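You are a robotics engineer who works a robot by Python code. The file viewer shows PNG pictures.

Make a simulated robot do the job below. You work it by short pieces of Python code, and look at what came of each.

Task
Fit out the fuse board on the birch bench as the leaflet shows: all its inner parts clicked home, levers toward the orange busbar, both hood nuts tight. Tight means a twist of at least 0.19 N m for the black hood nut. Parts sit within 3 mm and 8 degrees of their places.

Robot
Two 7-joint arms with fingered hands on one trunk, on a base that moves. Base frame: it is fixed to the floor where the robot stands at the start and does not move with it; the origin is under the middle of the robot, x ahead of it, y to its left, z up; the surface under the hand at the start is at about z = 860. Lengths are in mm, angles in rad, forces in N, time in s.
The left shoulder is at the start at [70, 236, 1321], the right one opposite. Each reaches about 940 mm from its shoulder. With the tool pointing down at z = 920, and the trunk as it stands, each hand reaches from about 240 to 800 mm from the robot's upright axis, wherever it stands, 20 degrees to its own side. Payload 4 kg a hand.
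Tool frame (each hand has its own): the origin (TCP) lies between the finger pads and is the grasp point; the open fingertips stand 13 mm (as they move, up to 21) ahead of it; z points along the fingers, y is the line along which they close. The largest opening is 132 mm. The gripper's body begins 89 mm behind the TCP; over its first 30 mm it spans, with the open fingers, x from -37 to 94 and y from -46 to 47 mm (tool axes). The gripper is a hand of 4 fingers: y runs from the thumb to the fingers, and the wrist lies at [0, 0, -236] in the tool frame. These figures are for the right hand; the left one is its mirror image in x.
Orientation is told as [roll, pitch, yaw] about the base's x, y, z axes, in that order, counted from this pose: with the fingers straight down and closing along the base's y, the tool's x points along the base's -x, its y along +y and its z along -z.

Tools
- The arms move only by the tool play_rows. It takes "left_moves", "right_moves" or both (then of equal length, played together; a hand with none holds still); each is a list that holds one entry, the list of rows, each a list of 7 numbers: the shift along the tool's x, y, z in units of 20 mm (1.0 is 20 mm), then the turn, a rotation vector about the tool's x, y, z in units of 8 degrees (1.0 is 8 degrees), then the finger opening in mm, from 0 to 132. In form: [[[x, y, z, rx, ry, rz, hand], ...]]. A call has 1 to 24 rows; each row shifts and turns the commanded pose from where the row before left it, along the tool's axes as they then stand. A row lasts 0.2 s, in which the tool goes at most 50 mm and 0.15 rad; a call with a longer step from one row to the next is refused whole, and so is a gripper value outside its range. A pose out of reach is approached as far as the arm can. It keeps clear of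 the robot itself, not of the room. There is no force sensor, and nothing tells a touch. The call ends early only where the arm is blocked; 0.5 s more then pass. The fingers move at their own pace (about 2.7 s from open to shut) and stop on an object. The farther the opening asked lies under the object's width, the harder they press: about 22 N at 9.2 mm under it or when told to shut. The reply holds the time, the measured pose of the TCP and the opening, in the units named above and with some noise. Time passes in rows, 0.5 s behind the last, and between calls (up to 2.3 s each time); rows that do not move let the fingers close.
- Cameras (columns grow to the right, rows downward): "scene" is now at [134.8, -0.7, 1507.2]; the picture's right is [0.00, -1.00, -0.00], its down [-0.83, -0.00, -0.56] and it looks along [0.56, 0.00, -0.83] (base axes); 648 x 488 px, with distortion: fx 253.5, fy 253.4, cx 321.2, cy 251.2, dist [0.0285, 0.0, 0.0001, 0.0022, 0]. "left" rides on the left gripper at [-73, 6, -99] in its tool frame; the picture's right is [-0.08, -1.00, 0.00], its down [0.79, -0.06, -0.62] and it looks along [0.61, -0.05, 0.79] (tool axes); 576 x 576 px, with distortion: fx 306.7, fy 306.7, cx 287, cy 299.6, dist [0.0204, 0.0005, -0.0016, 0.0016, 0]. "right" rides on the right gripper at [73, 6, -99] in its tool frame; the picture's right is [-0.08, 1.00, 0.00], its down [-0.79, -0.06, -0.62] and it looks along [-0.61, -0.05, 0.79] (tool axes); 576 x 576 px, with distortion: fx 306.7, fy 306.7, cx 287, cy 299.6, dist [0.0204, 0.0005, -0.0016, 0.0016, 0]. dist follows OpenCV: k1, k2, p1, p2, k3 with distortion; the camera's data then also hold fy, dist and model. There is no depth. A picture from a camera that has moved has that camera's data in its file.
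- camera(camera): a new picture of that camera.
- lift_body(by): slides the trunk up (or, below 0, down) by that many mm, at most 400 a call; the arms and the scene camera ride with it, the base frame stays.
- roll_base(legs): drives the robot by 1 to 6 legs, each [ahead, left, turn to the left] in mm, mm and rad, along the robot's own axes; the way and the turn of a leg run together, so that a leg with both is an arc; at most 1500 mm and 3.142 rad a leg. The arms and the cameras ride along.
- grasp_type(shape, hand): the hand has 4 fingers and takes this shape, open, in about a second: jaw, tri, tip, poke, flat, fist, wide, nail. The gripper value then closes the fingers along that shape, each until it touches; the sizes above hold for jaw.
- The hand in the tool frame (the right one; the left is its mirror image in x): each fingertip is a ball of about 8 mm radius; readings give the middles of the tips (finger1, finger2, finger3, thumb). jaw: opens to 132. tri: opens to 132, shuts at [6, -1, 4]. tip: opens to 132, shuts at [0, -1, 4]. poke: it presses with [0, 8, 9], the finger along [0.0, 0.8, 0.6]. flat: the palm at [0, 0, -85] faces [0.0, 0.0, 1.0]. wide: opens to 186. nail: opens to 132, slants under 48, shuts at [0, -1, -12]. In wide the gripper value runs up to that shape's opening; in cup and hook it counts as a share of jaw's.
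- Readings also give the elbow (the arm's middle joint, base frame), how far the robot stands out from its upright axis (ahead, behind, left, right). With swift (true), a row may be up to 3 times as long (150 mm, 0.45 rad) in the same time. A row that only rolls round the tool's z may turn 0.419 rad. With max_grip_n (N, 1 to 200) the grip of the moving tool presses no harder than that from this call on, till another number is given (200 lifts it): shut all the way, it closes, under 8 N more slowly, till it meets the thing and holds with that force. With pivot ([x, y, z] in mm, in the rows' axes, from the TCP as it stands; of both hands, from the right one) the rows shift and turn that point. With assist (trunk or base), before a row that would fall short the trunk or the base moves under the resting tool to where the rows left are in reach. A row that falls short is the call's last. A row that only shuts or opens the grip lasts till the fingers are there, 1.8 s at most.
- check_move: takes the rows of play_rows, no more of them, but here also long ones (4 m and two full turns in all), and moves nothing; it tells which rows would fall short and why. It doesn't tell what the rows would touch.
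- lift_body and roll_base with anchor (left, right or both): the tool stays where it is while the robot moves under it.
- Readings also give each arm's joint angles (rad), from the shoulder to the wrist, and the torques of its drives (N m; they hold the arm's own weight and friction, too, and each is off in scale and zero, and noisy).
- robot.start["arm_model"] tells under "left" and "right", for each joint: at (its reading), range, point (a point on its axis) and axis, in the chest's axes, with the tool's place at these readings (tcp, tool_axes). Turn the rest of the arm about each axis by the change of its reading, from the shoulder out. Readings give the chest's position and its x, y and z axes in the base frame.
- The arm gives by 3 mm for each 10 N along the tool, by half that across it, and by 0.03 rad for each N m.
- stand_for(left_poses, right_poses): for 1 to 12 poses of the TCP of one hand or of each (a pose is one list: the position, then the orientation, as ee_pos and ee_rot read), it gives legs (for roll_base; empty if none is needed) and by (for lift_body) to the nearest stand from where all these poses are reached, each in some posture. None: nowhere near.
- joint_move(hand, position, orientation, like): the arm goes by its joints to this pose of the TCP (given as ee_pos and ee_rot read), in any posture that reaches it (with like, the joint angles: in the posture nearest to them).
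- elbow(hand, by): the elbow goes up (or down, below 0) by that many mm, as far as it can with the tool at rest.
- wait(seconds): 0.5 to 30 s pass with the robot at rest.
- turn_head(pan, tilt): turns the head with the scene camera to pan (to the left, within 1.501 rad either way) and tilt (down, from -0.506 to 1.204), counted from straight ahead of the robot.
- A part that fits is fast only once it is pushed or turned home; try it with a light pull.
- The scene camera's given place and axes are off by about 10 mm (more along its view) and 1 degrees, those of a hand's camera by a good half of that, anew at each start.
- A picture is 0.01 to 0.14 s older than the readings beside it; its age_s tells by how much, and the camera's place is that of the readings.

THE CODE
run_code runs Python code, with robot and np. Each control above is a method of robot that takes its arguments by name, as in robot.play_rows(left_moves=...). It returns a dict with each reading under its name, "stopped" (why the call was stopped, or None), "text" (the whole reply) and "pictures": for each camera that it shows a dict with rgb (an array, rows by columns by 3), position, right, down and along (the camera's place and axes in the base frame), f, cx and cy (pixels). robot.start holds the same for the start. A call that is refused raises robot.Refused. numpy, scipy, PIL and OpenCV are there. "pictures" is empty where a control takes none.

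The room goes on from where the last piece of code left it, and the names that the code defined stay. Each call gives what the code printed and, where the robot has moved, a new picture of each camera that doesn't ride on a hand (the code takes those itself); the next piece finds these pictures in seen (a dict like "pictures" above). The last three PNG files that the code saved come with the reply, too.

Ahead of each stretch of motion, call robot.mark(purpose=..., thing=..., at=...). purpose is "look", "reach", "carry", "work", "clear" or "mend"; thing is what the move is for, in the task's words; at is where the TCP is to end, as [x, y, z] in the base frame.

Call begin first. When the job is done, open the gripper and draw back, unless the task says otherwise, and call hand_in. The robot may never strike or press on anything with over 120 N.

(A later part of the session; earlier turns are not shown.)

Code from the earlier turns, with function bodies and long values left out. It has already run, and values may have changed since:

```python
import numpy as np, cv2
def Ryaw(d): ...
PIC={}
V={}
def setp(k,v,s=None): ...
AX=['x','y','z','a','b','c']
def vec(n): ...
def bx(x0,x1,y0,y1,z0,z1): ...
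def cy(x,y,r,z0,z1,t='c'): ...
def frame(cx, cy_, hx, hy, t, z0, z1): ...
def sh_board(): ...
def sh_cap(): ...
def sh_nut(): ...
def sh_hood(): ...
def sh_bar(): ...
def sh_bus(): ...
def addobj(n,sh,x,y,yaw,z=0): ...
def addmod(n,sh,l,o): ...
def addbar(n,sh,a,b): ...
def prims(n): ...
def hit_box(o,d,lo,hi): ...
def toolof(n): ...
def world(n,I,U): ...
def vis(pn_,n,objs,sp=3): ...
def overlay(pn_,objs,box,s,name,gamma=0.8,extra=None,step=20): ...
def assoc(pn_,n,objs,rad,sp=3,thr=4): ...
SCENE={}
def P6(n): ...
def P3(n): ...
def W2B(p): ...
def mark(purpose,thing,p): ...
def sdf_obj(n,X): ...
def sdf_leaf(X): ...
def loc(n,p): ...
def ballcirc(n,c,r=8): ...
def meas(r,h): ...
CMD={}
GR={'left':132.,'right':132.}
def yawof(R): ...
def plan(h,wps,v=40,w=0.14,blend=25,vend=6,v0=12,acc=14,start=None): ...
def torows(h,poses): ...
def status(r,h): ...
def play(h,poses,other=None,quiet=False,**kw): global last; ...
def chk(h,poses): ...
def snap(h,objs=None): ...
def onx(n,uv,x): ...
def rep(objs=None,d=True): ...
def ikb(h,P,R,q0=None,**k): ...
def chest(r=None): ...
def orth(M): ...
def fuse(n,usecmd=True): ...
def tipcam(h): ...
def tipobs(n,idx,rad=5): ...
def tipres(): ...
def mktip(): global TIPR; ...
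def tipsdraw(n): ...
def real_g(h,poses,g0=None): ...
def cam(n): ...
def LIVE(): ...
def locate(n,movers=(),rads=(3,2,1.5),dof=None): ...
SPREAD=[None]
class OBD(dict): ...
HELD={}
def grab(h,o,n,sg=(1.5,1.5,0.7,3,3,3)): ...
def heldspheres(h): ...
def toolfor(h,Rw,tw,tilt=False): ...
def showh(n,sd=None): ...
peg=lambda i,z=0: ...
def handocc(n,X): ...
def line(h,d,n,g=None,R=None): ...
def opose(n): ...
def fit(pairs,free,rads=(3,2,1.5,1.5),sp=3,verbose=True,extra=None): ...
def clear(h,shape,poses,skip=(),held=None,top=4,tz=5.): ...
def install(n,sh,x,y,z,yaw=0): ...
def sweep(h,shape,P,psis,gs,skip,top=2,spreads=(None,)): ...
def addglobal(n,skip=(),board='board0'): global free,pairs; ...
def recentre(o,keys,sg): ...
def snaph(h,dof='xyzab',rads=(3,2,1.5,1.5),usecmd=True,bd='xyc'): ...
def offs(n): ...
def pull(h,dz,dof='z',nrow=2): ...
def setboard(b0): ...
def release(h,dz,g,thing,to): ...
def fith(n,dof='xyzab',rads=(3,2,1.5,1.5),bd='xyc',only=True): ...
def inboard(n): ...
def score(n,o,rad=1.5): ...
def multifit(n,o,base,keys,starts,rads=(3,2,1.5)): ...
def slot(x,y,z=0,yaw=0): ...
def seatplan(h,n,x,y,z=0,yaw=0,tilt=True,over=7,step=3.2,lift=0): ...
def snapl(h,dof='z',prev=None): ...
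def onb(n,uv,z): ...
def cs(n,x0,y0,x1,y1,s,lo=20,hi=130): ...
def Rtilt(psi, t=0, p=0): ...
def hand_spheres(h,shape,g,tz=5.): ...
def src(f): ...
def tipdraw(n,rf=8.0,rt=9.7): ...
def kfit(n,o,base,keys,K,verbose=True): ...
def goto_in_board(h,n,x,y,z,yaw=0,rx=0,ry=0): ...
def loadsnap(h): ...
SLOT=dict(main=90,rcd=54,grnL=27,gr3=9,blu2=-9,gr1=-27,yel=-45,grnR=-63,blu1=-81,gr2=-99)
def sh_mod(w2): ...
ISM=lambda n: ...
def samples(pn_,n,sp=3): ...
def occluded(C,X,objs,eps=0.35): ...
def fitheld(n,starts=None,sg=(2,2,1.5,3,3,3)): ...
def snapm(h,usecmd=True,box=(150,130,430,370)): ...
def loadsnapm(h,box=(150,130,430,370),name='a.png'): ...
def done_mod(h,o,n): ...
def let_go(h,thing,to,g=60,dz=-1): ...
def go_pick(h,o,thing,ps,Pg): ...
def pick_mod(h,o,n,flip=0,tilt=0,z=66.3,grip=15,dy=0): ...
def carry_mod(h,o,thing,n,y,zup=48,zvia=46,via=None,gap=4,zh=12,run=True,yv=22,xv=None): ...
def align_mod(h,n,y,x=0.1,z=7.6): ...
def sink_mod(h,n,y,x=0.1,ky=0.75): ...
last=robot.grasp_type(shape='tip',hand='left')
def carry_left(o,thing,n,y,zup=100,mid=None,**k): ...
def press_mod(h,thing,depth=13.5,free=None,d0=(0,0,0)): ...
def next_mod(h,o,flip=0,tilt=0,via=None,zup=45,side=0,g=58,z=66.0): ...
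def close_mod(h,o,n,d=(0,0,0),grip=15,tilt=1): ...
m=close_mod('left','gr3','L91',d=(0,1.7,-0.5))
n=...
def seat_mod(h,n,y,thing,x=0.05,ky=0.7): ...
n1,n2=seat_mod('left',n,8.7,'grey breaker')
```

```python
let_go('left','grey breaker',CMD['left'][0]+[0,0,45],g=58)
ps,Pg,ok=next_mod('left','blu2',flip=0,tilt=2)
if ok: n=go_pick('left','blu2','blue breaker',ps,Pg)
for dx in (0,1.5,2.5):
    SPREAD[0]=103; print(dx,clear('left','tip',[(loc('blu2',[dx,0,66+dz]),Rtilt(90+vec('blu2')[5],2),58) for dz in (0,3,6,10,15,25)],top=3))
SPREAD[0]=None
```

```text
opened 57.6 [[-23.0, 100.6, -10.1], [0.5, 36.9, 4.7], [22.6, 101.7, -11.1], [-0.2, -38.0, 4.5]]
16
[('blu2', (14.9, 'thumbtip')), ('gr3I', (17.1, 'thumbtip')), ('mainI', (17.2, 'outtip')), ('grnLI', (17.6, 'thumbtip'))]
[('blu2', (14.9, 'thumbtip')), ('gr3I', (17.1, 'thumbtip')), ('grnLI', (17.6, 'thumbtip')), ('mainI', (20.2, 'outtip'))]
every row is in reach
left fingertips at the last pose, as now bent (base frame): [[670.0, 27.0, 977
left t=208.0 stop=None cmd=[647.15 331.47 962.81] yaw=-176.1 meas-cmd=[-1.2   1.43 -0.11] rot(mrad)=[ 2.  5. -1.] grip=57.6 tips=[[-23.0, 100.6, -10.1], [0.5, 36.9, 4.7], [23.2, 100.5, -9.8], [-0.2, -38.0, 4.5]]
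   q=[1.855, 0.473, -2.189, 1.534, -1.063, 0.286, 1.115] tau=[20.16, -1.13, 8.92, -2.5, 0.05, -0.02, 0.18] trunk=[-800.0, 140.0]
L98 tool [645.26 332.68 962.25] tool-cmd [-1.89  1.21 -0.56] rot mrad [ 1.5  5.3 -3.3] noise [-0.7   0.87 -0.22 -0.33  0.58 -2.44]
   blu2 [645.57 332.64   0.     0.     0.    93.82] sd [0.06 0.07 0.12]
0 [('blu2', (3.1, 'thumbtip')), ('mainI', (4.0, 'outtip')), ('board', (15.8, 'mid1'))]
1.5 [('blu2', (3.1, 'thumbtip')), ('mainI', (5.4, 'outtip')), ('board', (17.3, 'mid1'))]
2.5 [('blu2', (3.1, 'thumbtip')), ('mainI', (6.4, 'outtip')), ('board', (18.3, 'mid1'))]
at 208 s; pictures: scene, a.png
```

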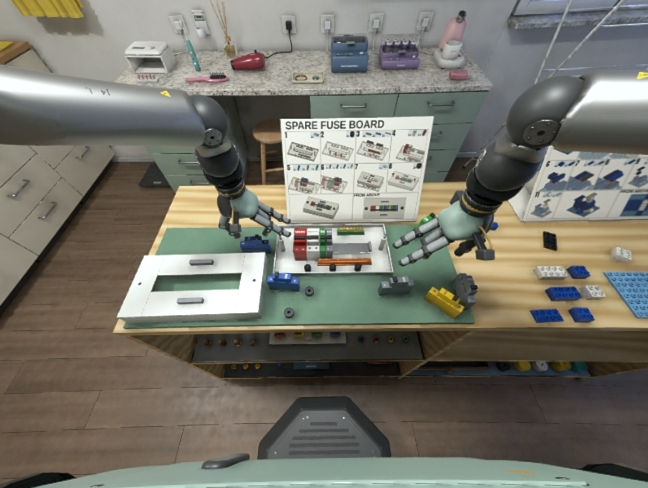

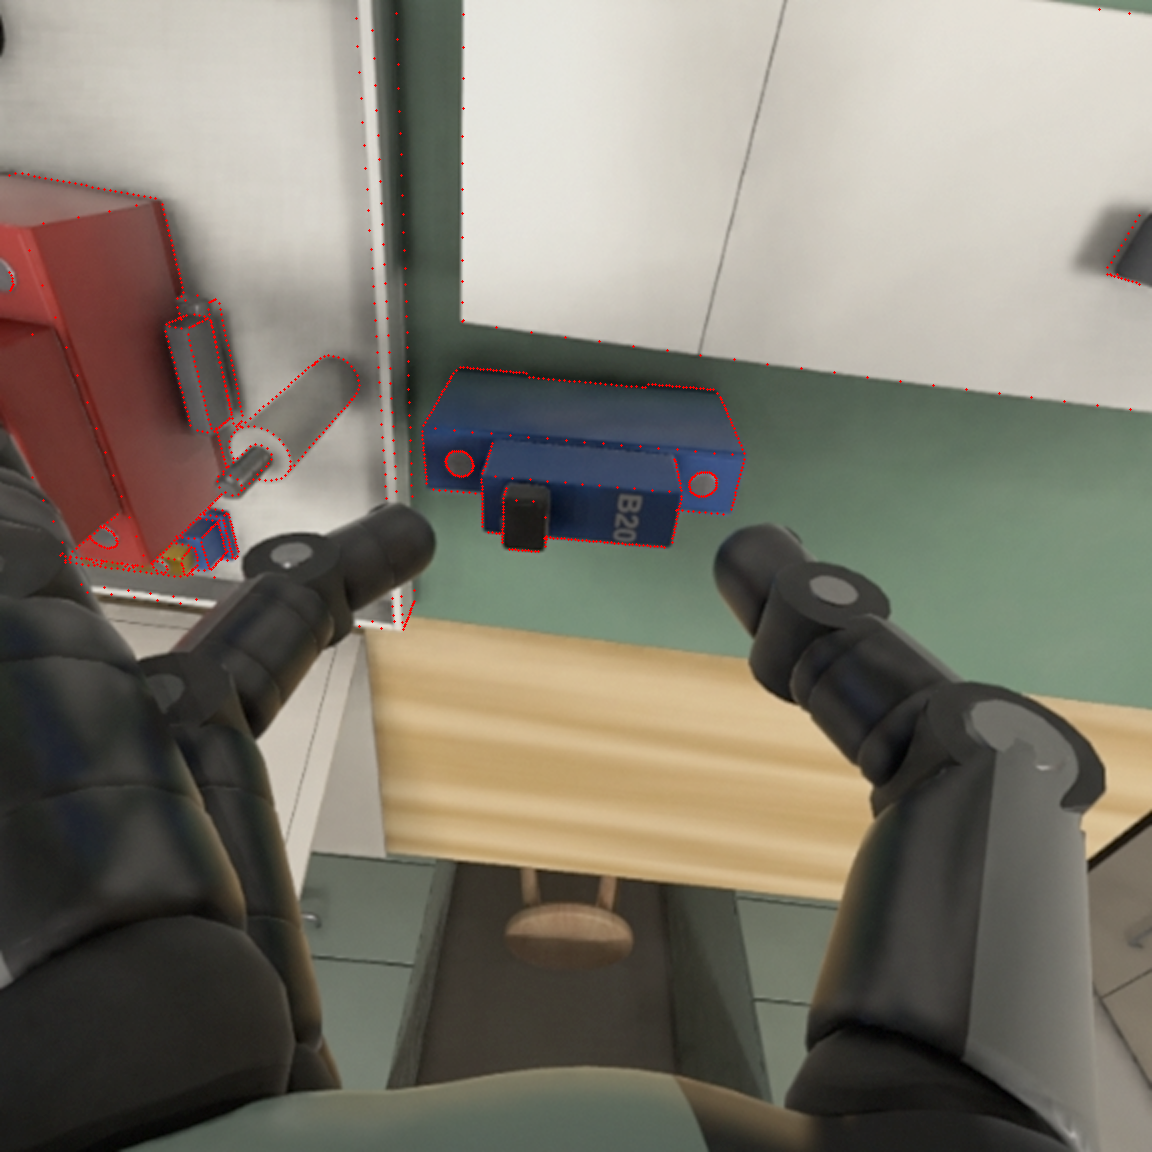

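```python
def pick_mod(h,o,n,flip=0,tilt=0,z=66.3,grip=15,dx=0):
    dP,dR=offs(n); Pg=loc(o,[dx,0,z]); Rg=Rtilt(90+flip+vec(o)[5],tilt); Rc=dR.T@Rg; g=GR[h]
    print(clear(h,'tip',[(Pg+[0,0,dz],Rg,g) for dz in (0,5,10,20,28)],top=3))
    play(h,plan(h,[(Pg-dP+[0,0,13],Rc,g,13),(Pg-dP,Rc,g,10)],vend=4))
    n=snap(h,LIVE()); fuse(n); recentre(o,'xyc',(1,1,1)); locate(n,[o])
    R,t=toolof(n); Rb,tb=opose(o); q=Rb.T@(t-tb); print('tool in module',q)
    if abs(q[0]-dx)<2.5 and abs(q[1])<3 and abs(q[2]-z)<1.6:
        if abs(q[1])>1.1: return close_mod(h,o,n,d=Rb@np.array([0,-0.9*q[1],0]),grip=grip)
        grab(h,o,n)
        play(h,[(CMD[h][0],CMD[h][1],0)],max_grip_n=grip)
        m=snap(h,LIVE()); fuse(m); SCENE[m].append(f'{o}h@{m}')
        fit([(m,a) for a in LIVE()],P6(m),rads=(3,2,1.5),verbose=False)
        fitheld(m,[{},{'y':1},{'y':-1},{'y':-2},{'y':2},{'x':1},{'x':-1}])
        overlay(m,SCENE[m],(150,130,430,370),4.5,'a.png',step=0,gamma=0.7)
        return m
    overlay(n,SCENE[n],(150,120,440,400),4,'a.png',step=0); print('NOT CLOSED'); return n
m=pick_mod('left','blu2',n,flip=0,tilt=2,z=65.8,dx=0.8)
```

```text
[('blu2', (2.9, 'thumbtip')), ('mainI', (5.3, 'outtip')), ('board', (16.6, 'mid1'))]
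left t=209.0 stop=None cmd=[647.41 332.23 936.67] yaw=-176.0 meas-cmd=[-1.19  0.86  2.13] rot(mrad)=[ 3.  1. -1.] grip=57.6 tips=[[-23.0, 100.6, -10.1], [0.5, 36.9, 4.7], [23.2, 100.5, -9.8], [-0.2, -38.0, 4.5]]
   q=[1.805, 0.468, -2.196, 1.513, -1.03, 0.246, 1.108] tau=[20.16, 0.04, 8.54, -1.76, 0.21, -0.05, 0.08] trunk=[-800.0, 140.0]
L99 tool [646.26 333.32 936.67] tool-cmd [-1.14  1.09 -0.  ] rot mrad [ 4.3  3.4 -4.3] noise [-0.19  0.68 -0.72  1.67  1.29 -3.48]
   blu2 [645.58 332.58   0.     0.     0.    93.81] sd [0.06 0.07 0.1 ]
tool in module [ 0.7  -0.73 66.36]
blu2h [  0.87  -1.44 -66.34   0.12  -1.84 -89.95]
left t=210.5 stop=None cmd=[647.41 332.23 936.67] yaw=-176.0 meas-cmd=[-1.51  1.18  1.83] rot(mrad)=[ 3.  1. -1.] grip=39.3 tips=[[-23.5, 93.8, -5.6], [0.1, 27.8, 5.5], [22.5, 93.6, -4.3], [-0.1, -28.9, 3.6]]
   q=[1.805, 0.469, -2.196, 1.513, -1.03, 0.244, 1.108] tau=[20.68, -0.46, 8.94, -2.09, 0.15, 0.05, 0.13] trunk=[-800.0, 140.0]
scores [196, 196, 196, 196, 125, 196, 196] blu2h [  0.73  -1.91 -65.55  -0.19  -1.9  -89.85] sd [0.08 0.14 0.18 0.11 0.15 0.13]
L100 tool-cmd [-2.19  2.28  2.25] rot mrad [ 2.3  3.  -4.6] noise [-1.07  1.88  1.68 -0.28  0.92 -3.84]
  in hand [  0.73  -1.91 -65.55  -0.19  -1.9  -89.85] sd [0.08 0.14 0.18 0.11 0.15 0.13] | in board [ -2.6  222.41   3.03] [-0.33  0.06 93.58]
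at 210 s; pictures: scene, a.png
```

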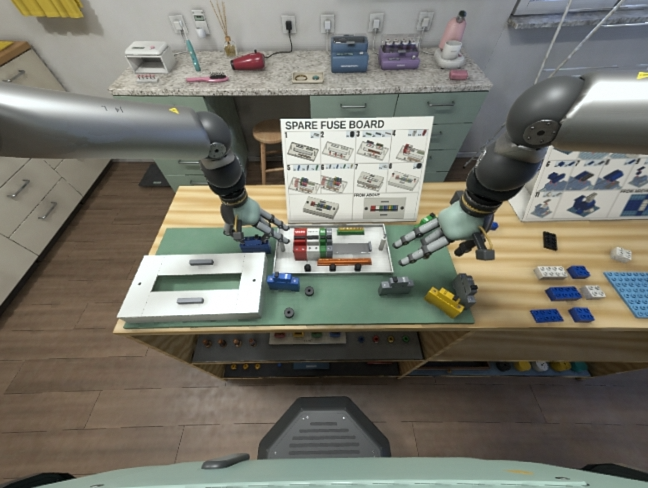

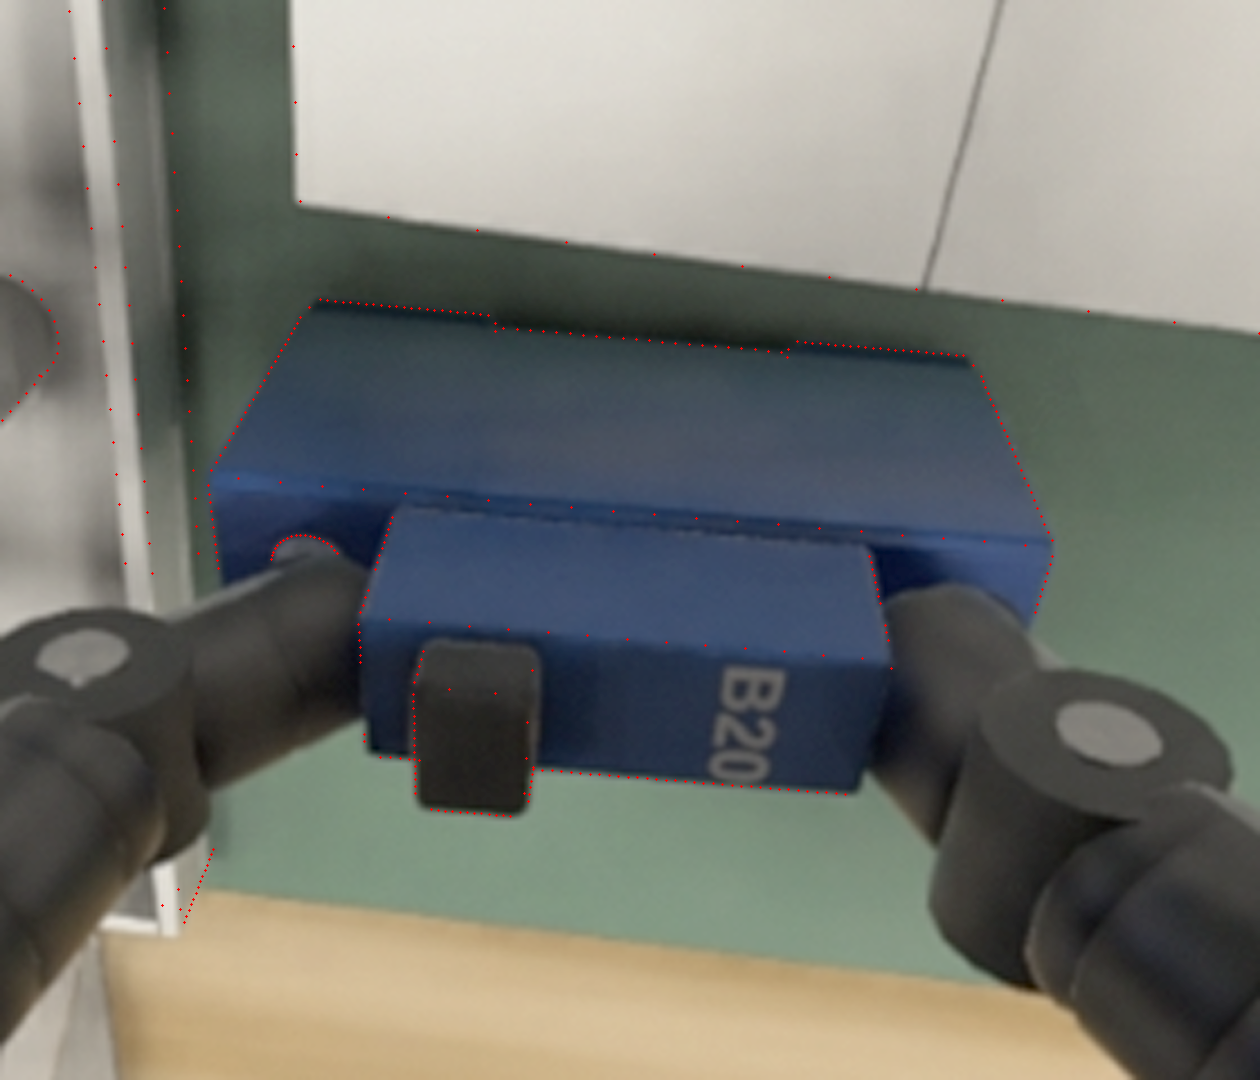

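```python
n=carry_left('blu2','blue breaker',m,-9,zup=104)
```

```text
21
[('mainI', (9.4, 'outtip')), ('board', (14.6, 'held')), ('hood', (19.0, 'held')), ('rcdI', (44.5, 'outtip')), ('bbarI', (63.5, 'outtip'))]
[('busI', (3.8, 'held')), ('gr3I', (4.5, 'held')), ('board', (5.8, 'held')), ('gbarI', (15.4, 'held')), ('hood', (19.1, 'held'))]
[('gr3I', (14.1, 'held')), ('mainI', (19.2, 'held')), ('rcdI', (19.5, 'held')), ('grnLI', (19.7, 'held'))]
every row is in reach
left fingertips at the last pose, as now bent (base frame): [[566.0, -54.0, 963.0], [622.0, -96.0,
left t=215.7 stop=None cmd=[650.53  97.11 954.66] yaw=90.2 meas-cmd=[-2.21  0.77 -0.06] rot(mrad)=[7. 3. 4.] grip=39.3 tips=[[-22.5, 82.6, 2.3], [0.1, 27.8, 5.5], [23.5, 82.7, 1.9], [-0.1, -28.9, 3.6]]
   q=[1.778, -0.166, -2.203, 1.08, -1.07, 0.51, -0.271] tau=[21.84, 2.77, 7.13, -3.72, -0.1, 0.02, 0.15] trunk=[-800.0, 140.0]
board [648.38 111.57   0.     0.     0.     0.36]
scores [129, 129, 128, 129, 129, 129, 129] blu2h [  1.03  -1.87 -65.7    0.21  -1.97 -90.  ] sd [0.32 0.15 0.21 0.36 0.15 0.17]
L101 tool-cmd [-1.15  0.17 -0.67] rot mrad [5.1 3.9 4. ] noise [ 0.01  0.02 -0.43 -0.91  1.81 -0.  ]
  in hand [  1.03  -1.87 -65.7    0.21  -1.97 -90.  ] sd [0.32 0.15 0.21 0.36 0.15 0.17] | in board [  0.33 -12.71  17.97] [0.69 0.16 0.02]
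at 216 s; pictures: scene, a.png
```

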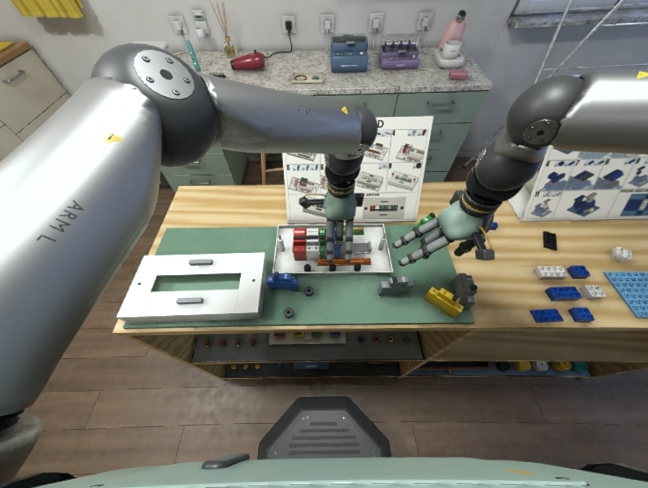

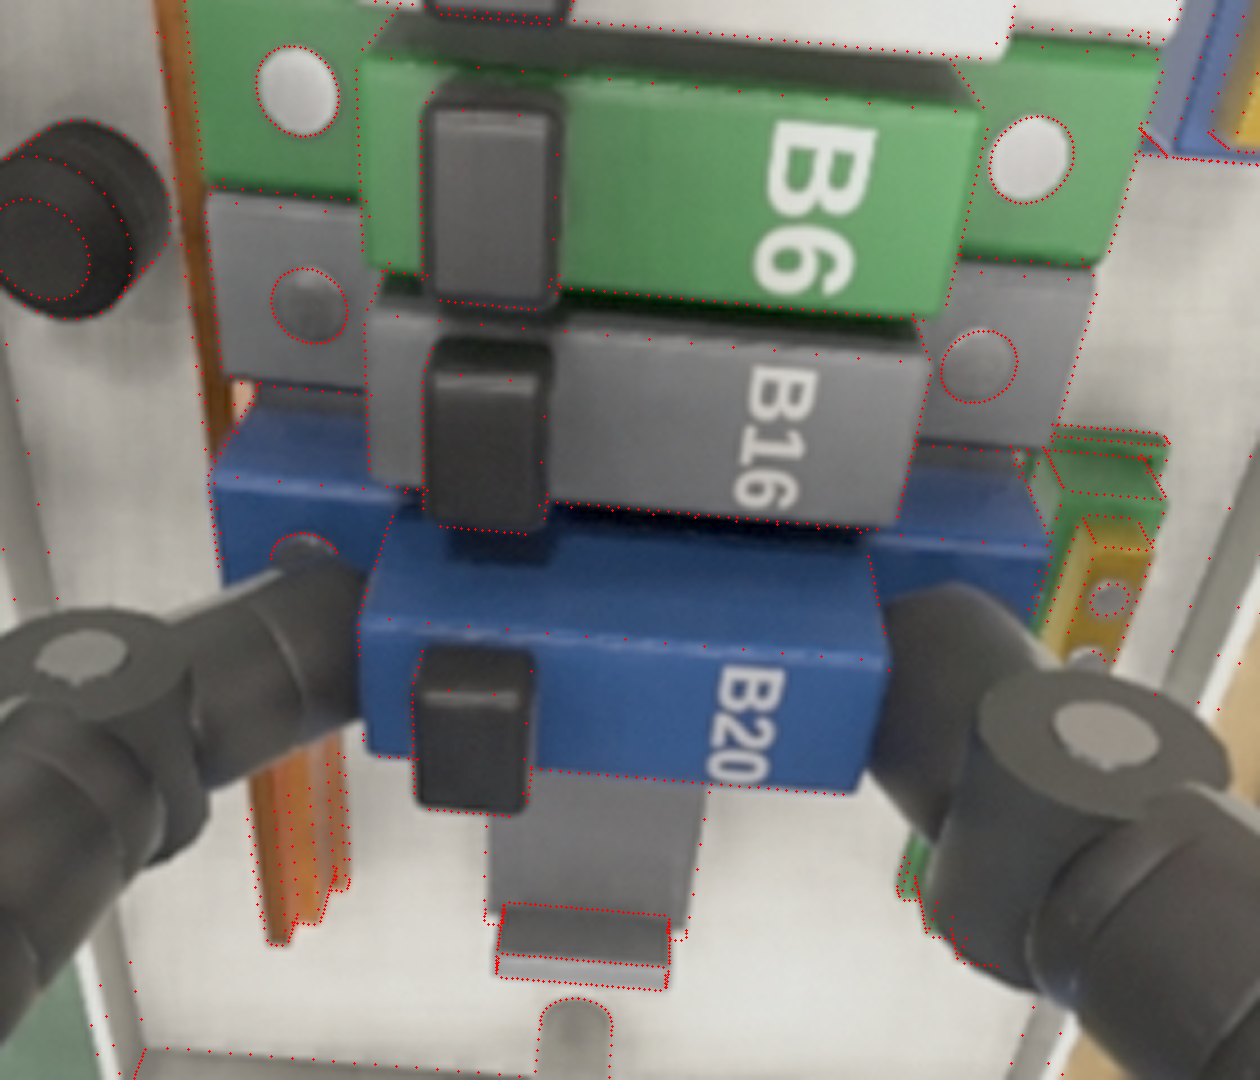

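```python
SG=[(2,2,1.5,3,3,3)]
def fitheld(n,starts=None,sg=None):
    h=PIC[n]['cam']; b=HELD[h]; recentre(b,'xyzabc',sg or SG[0])
    sd=multifit(n,f'{b}@{n}',b,'xyzabc',starts or [{},{'y':.8},{'y':-.8},{'x':1},{'x':-1},{'z':1},{'z':-1}],rads=(3,2,1.5,1.2)); showh(n,sd)
for a,v_ in zip(AX,[0.73,-1.91,-65.55,-0.19,-1.9,-89.85]): V['blu2h.'+a]=v_
SG[0]=(1,1,1,0.15,0.5,1); fitheld(n)
n=align_mod('left',n,-9.4,x=0.05)
n1,n2=seat_mod('left',n,-9.3,'blue breaker')
```

```text
scores [126, 126, 124, 126, 126, 126, 126] blu2h [  0.77  -1.92 -65.54  -0.15  -1.99 -89.96] sd [0.17 0.15 0.17 0.14 0.15 0.16]
L101 tool-cmd [-1.15  0.17 -0.67] rot mrad [5.1 3.9 4. ] noise [ 0.01  0.02 -0.43 -0.91  1.81 -0.  ]
  in hand [  0.77  -1.92 -65.54  -0.15  -1.99 -89.96] sd [0.17 0.15 0.17 0.14 0.15 0.16] | in board [  0.39 -12.98  18.13] [0.33 0.13 0.06]
shift [-0.52  3.95 -4.04] turn deg [-0.33 -0.14 -0.06]
left t=216.8 stop=None cmd=[650.01 101.06 950.62] yaw=90.1 meas-cmd=[-0.33  0.41  1.78] rot(mrad)=[ 1.  5. -3.] grip=39.3 tips=[[-22.5, 82.6, 2.3], [0.1, 27.8, 5.5], [23.5, 82.7, 1.9], [0.6, -28.8, 3.1]]
   q=[1.775, -0.147, -2.201, 1.098, -1.059, 0.499, -0.279] tau=[21.19, 2.0, 7.01, -4.22, -0.03, 0.14, 0.06] trunk=[-800.0, 140.0]
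board [648.28 111.28   0.     0.     0.     0.36]
scores [117, 117, 117, 117, 117, 117, 117] blu2h [  0.76  -1.82 -65.58  -0.12  -1.92 -89.95] sd [0.18 0.16 0.19 0.14 0.16 0.18]
L102 tool-cmd [-0.84  0.47  0.46] rot mrad [ 2.3  7.1 -3.7] noise [ 0.01  0.03 -0.05  0.25  2.05  0.  ]
  in hand [  0.76  -1.82 -65.58  -0.12  -1.92 -89.95] sd [0.18 0.16 0.19 0.14 0.16 0.18] | in board [ 0.17 -9.01 15.17] [-0.13  0.25 -0.43]
left over -0.11871681228782187 -0.29498759589869294 [-0.13  0.25 -0.43]
left t=217.6 stop=None cmd=[649.94 100.85 945.25] yaw=90.1 meas-cmd=[-1.42  0.97  0.55] rot(mrad)=[ 1.  5. -3.] grip=39.3 tips=[[-22.5, 82.6, 2.3], [0.1, 27.8, 5.5], [23.5, 82.7, 1.9], [0.6, -28.8, 3.1]]
   q=[1.765, -0.148, -2.203, 1.094, -1.054, 0.494, -0.278] tau=[20.68, 1.67, 6.74, -3.57, 0.0, 0.02, 0.13] trunk=[-800.0, 140.0]
board [648.02 111.64   0.     0.     0.     0.33]
scores [107, 107, 107, 107, 107, 107, 107] blu2h [  0.76  -1.73 -65.43  -0.09  -1.83 -90.02] sd [0.21 0.17 0.21 0.14 0.17 0.22]
L103 tool-cmd [-1.52  1.    0.54] rot mrad [ 1.8  6.9 -4.2] noise [ 0.03 -0.04  0.11  0.04  2.6   0.01]
  in hand [  0.76  -1.73 -65.43  -0.09  -1.83 -90.02] sd [0.21 0.17 0.21 0.14 0.17 0.22] | in board [-0.39 -9.08 10.03] [-0.13  0.34 -0.49]
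left t=218.8 stop=None cmd=[649.94 100.85 932.22] yaw=90.1 meas-cmd=[ 0.57  1.3  10.98] rot(mrad)=[  2. -10.  -1.] grip=41.8 tips=[[-22.5, 82.6, 2.3], [0.0, 28.8, 3.5], [23.5, 82.7, 1.9], [-0.4, -27.1, 3.6]]
   q=[1.754, -0.15, -2.208, 1.084, -1.045, 0.478, -0.279] tau=[10.11, 0.56, 2.23, -0.78, 0.28, -0.25, 0.11] trunk=[-800.0, 140.0]
scores [71, 101, 71, 22, 71, 71, 18] blu2h [  0.78   0.55 -63.72  -0.05  -1.35 -89.88] sd [0.23 0.24 0.22 0.14 0.21 0.24]
L104 tool-cmd [ 0.4   1.09 10.63] rot mrad [-1.  -8.1 -1.6] noise [ 0.48  0.34 -0.49 -1.53  3.35 -0.21]
  in hand [  0.78   0.55 -63.72  -0.05  -1.35 -89.88] sd [0.23 0.24 0.22 0.14 0.21 0.24] | in board [ 0.26 -9.15  8.85] [-0.25 -0.04 -0.2 ]
left t=219.6 stop=None cmd=[649.94 100.85 947.75] yaw=90.1 meas-cmd=[-0.88  1.57 -1.15] rot(mrad)=[ 3.  1. -1.] grip=40.3 tips=[[-22.5, 82.6, 2.3], [-0.2, 28.0, 4.7], [23.5, 82.7, 1.9], [0.1, -29.2, 3.1]]
   q=[1.765, -0.147, -2.199, 1.098, -1.058, 0.485, -0.278] tau=[24.1, 2.86, 8.32, -4.13, -0.14, 0.19, 0.19] trunk=[-800.0, 140.0]
scores [111, 65, 112, 85, 42, 44, 105] blu2h [  0.99  -0.98 -65.24  -0.05  -1.56 -90.25] sd [0.2  0.17 0.19 0.14 0.16 0.2 ]
L105 tool-cmd [-0.86  1.12 -3.01] rot mrad [ 3.1  4.5 -3.4] noise [ 0.66  0.57 -1.22 -0.15  3.87 -1.81]
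  in hand [  0.99  -0.98 -65.24  -0.05  -1.56 -90.25] sd [0.2  0.17 0.19 0.14 0.16 0.2 ] | in board [-0.31 -8.63  9.19] [-0.02  0.47 -0.67]
at 220 s; pictures: scene, a.png, b.png
```

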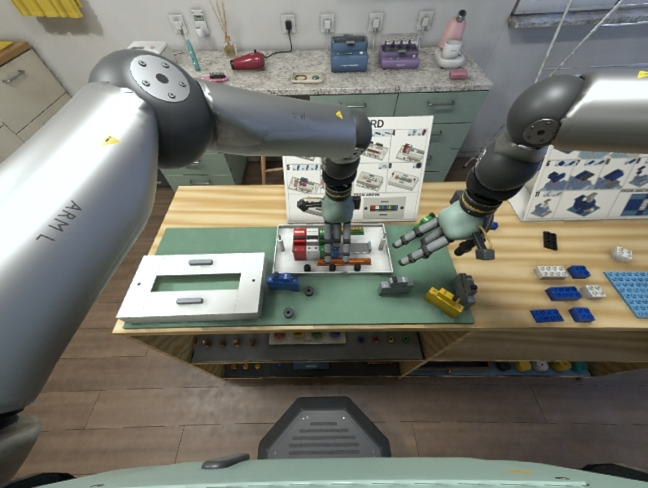

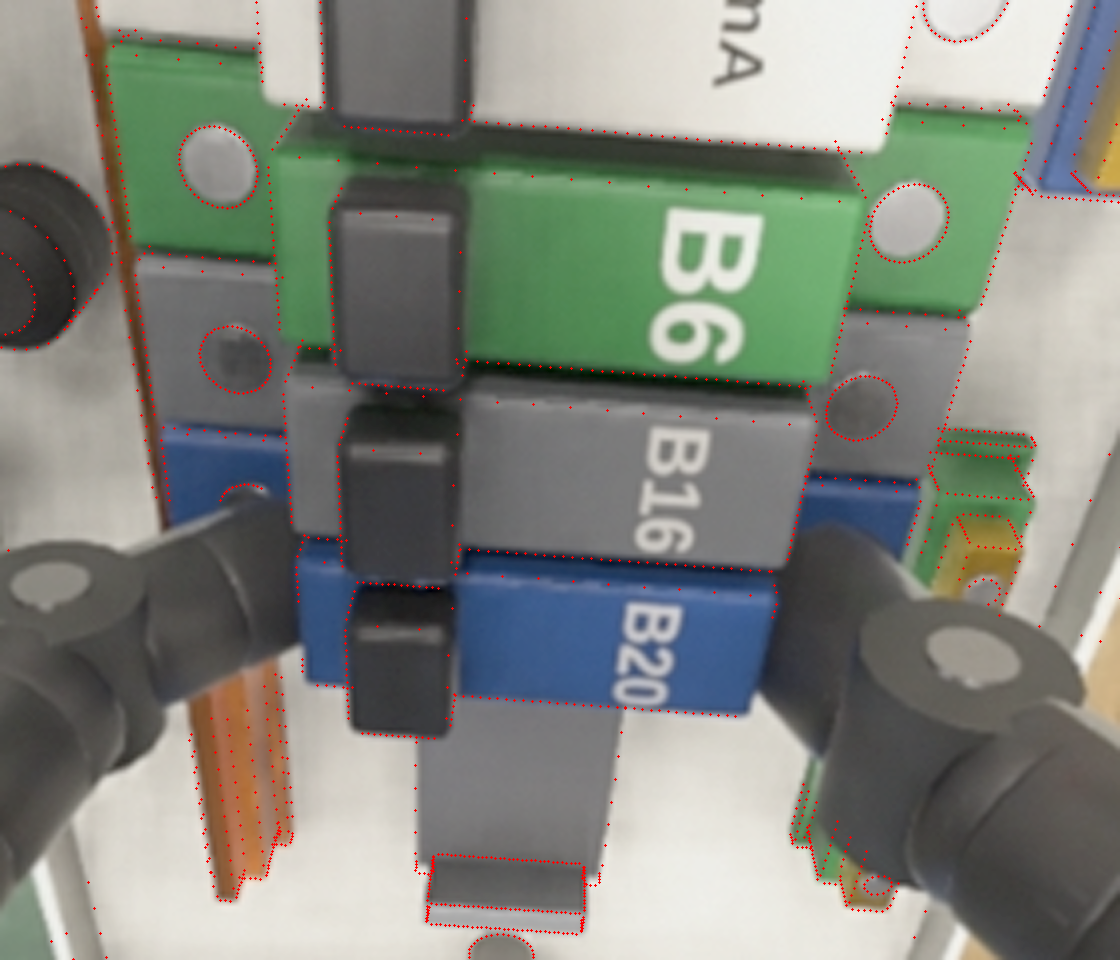

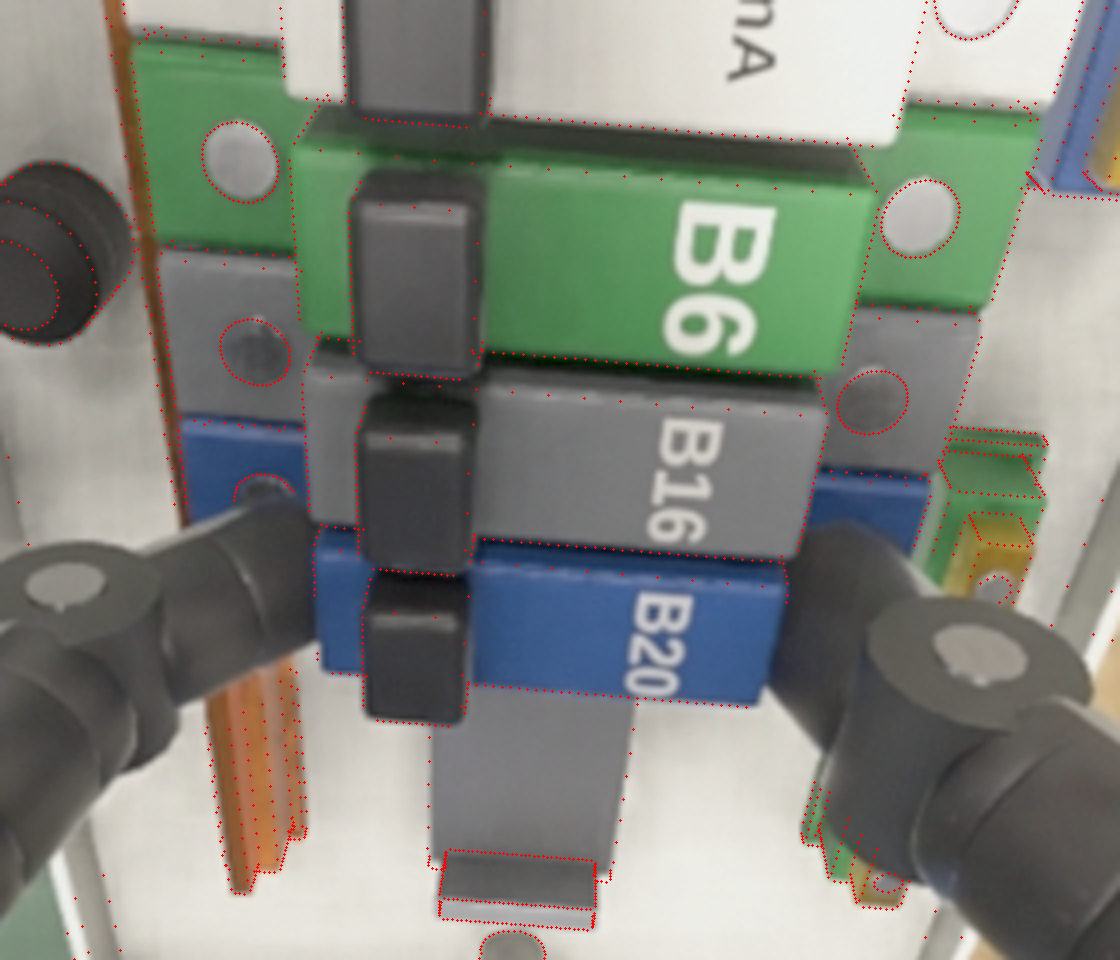

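```python
SG[0]=(2,2,1.5,3,3,3)
done_mod('left','blu2',n2)
def nominal(o):
    for a,v_ in zip(AX,[0.1,SLOT[o],9.05,0.1,0.1,0]): V[f'{o}I.{a}']=v_
for o in ('main','rcd','grnL','gr3','blu2'): nominal(o)
let_go('left','blue breaker',[525,463,1000],g=58)
P0,R0=CMD['left']
pl=plan('left',[(P0+[0,0,18],R0,58,14),(P0+[-12,35,52],R0,58,28),(np.array([527,462,1000]),Ryaw(91.3),58)],v0=7,vend=5)
dP=np.array([-0.2,-0.6,1.2]); Pg=loc('gr1',[0,0,66.3]); Rg=Rtilt(90+vec('gr1')[5],1); Pe=Pg-dP+[0,0,26]
pr=plan('right',[(Pe+[3,-10,25],Rg,58,22),(Pe,Rg,58,12)],v0=5,vend=4); pr=[(CMD['right'][0],CMD['right'][1],58)]*max(0,len(pl)-len(pr))+pr
print(len(pl),len(pr),clear('left','tip',pl[1:]),clear('right','tip',pr)); c1=chk('left',pl); c2=chk('right',pr); print(c1[:60],c2[:60])
if c1.startswith('every') and c2.startswith('every'):
    mark('reach','grey breaker',Pg); play('right',pr,other=pl)
    n=snap('right',LIVE()); fuse(n); recentre('gr1','xyc',(3,3,3)); locate(n,['gr1'],rads=(4,3,2,1.5)); overlay(n,SCENE[n],(0,0,576,576),2,'a.png',step=0)
```

```text
blu2I [-0.31 -8.63  9.19 -0.02  0.47 -0.67]
opened 58.0 [[-23.3, 99.8, -9.9], [0.5, 36.6, 5.0], [22.7, 101.5, -11.5], [0.3, -38.1, 2.9]]
14 14 [('blu2I', (15.5, 'thumbtip')), ('gr3I', (15.9, 'thumbtip')), ('grnLI', (24.0, 'thumbtip')), ('mainI', (30.8, 'thumbtip'))] [('gr1', (14.4, 'thumbtip')), ('yel', (48.7, 'thumbtip')), ('gr2', (76.5, 'thumbtip')), ('board', (77.0, 'midtip'))]
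every row is in reach
left fingertips at the last pose, as n every row is in reach
right fingertips at the last pose, as 
right t=225.2 stop=None cmd=[512.58 -48.1  961.41] yaw=5.2 meas-cmd=[-0.45 -0.68  2.29] rot(mrad)=[-1. -1. -1.] grip=56.8 tips=[[23.0, 101.2, -11.1], [0.4, 36.5, 5.2], [-22.8, 102.4, -11.6], [-0.2, -37.8, 3.4]]
   q=[1.819, 0.721, -2.04, 2.072, -1.199, 0.021, 1.23] tau=[14.24, -0.74, 5.27, -0.56, -0.01, -0.12, -0.11] trunk=[-800.0, 140.0]
left t=225.2 stop=None cmd=[ 527.  462. 1000.] yaw=91.3 meas-cmd=[-0.97  2.02  1.4 ] rot(mrad)=[-0.  1.  0.] grip=58.0 tips=[[-23.3, 99.8, -9.9], [0.5, 36.6, 5.0], [23.6, 102.8, -11.7], [0.3, -38.1, 2.9]]
   q=[2.054, 0.969, -2.232, 2.011, -1.229, 0.134, -0.579] tau=[14.1, -5.18, 9.5, -1.14, 0.03, 0.06, 0.15] trunk=[-800.0, 140.0]
R106 tool [512.3  -48.72 963.24] tool-cmd [-0.28 -0.61  1.83] rot mrad [-1.1 -1.9 -0.8] noise [-0.31  0.53  0.31  0.49  0.24 -0.67]
   gr1 [512.19 -49.08   0.     0.     0.   -85.2 ] sd [0.08 0.1  0.16]
at 225 s; pictures: scene, a.png
```

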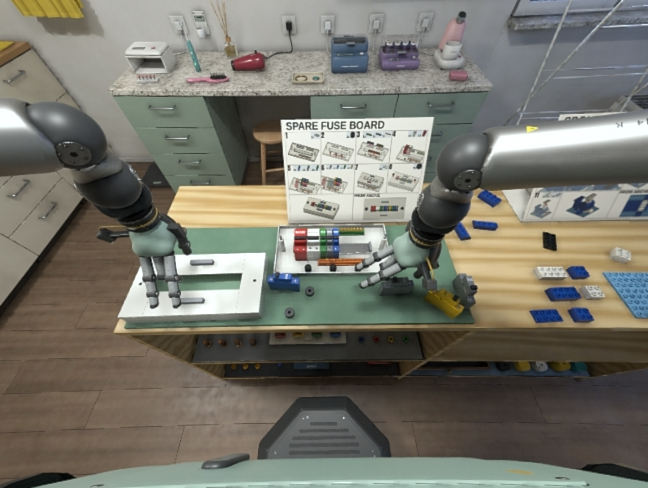

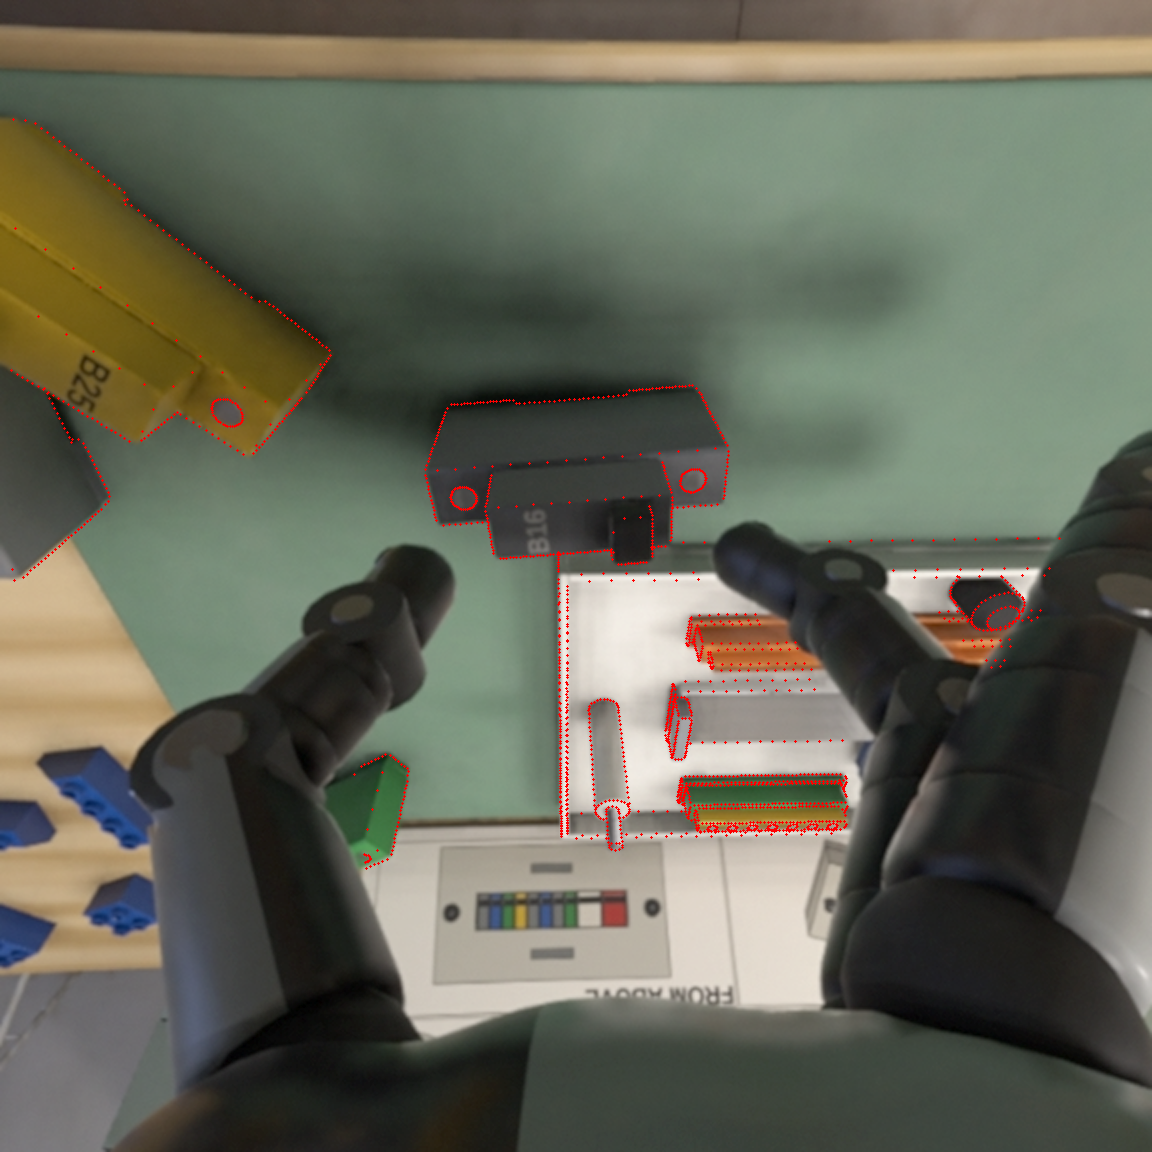

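```python
m=pick_mod('right','gr1',n,flip=0,tilt=1,z=66.3)
```

```text
[('gr1', (4.1, 'thumbtip')), ('yel', (35.2, 'thumbtip')), ('mat', (52.6, 'thumbtip'))]
right t=226.1 stop=None cmd=[512.47 -48.46 934.78] yaw=4.9 meas-cmd=[ 0.88 -1.5   0.42] rot(mrad)=[-2. -3.  5.] grip=56.8 tips=[[23.0, 101.2, -11.1], [0.4, 36.5, 5.2], [-22.8, 102.4, -11.6], [-0.2, -37.8, 3.4]]
   q=[1.759, 0.71, -2.059, 2.04, -1.166, -0.031, 1.206] tau=[14.57, -0.25, 5.34, -0.04, 0.08, -0.2, -0.14] trunk=[-800.0, 140.0]
R107 tool [512.31 -49.69 936.31] tool-cmd [-0.16 -1.22  1.52] rot mrad [-4.  -2.9  4.5] noise [-0.32  0.44  1.12 -1.22  1.   -0.64]
   gr1 [512.44 -48.83   0.     0.     0.   -85.39] sd [0.08 0.09 0.13]
tool in module [ 0.85 -0.2  66.  ]
gr1h [  0.15  -0.11 -66.    -0.04  -0.83 -90.5 ]
right t=227.8 stop=None cmd=[512.47 -48.46 934.78] yaw=4.9 meas-cmd=[ 0.94 -1.06  0.12] rot(mrad)=[-2. -3.  5.] grip=40.4 tips=[[23.3, 91.5, -2.4], [0.4, 26.8, 5.3], [-22.9, 90.4, -2.0], [0.7, -30.2, 3.0]]
   q=[1.759, 0.71, -2.059, 2.039, -1.164, -0.033, 1.206] tau=[14.3, -1.39, 5.0, -0.39, 0.07, -0.15, -0.12] trunk=[-800.0, 140.0]
scores [108, 74, 139, 139, 73, 139, 139] gr1h [  0.59  -2.   -66.06   0.36  -0.86 -90.23] sd [0.12 0.13 0.22 0.15 0.15 0.19]
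R108 tool-cmd [ 0.   -0.94  0.63] rot mrad [-3.3 -6.7  4.6] noise [-0.54  0.38  0.18 -0.94 -2.45 -0.5 ]
  in hand [  0.59  -2.   -66.06   0.36  -0.86 -90.23] sd [0.12 0.13 0.22 0.15 0.15 0.19] | in board [-135.5  -161.2    -0.98] [  0.62  -0.01 -85.45]
at 228 s; pictures: scene, a.png
```

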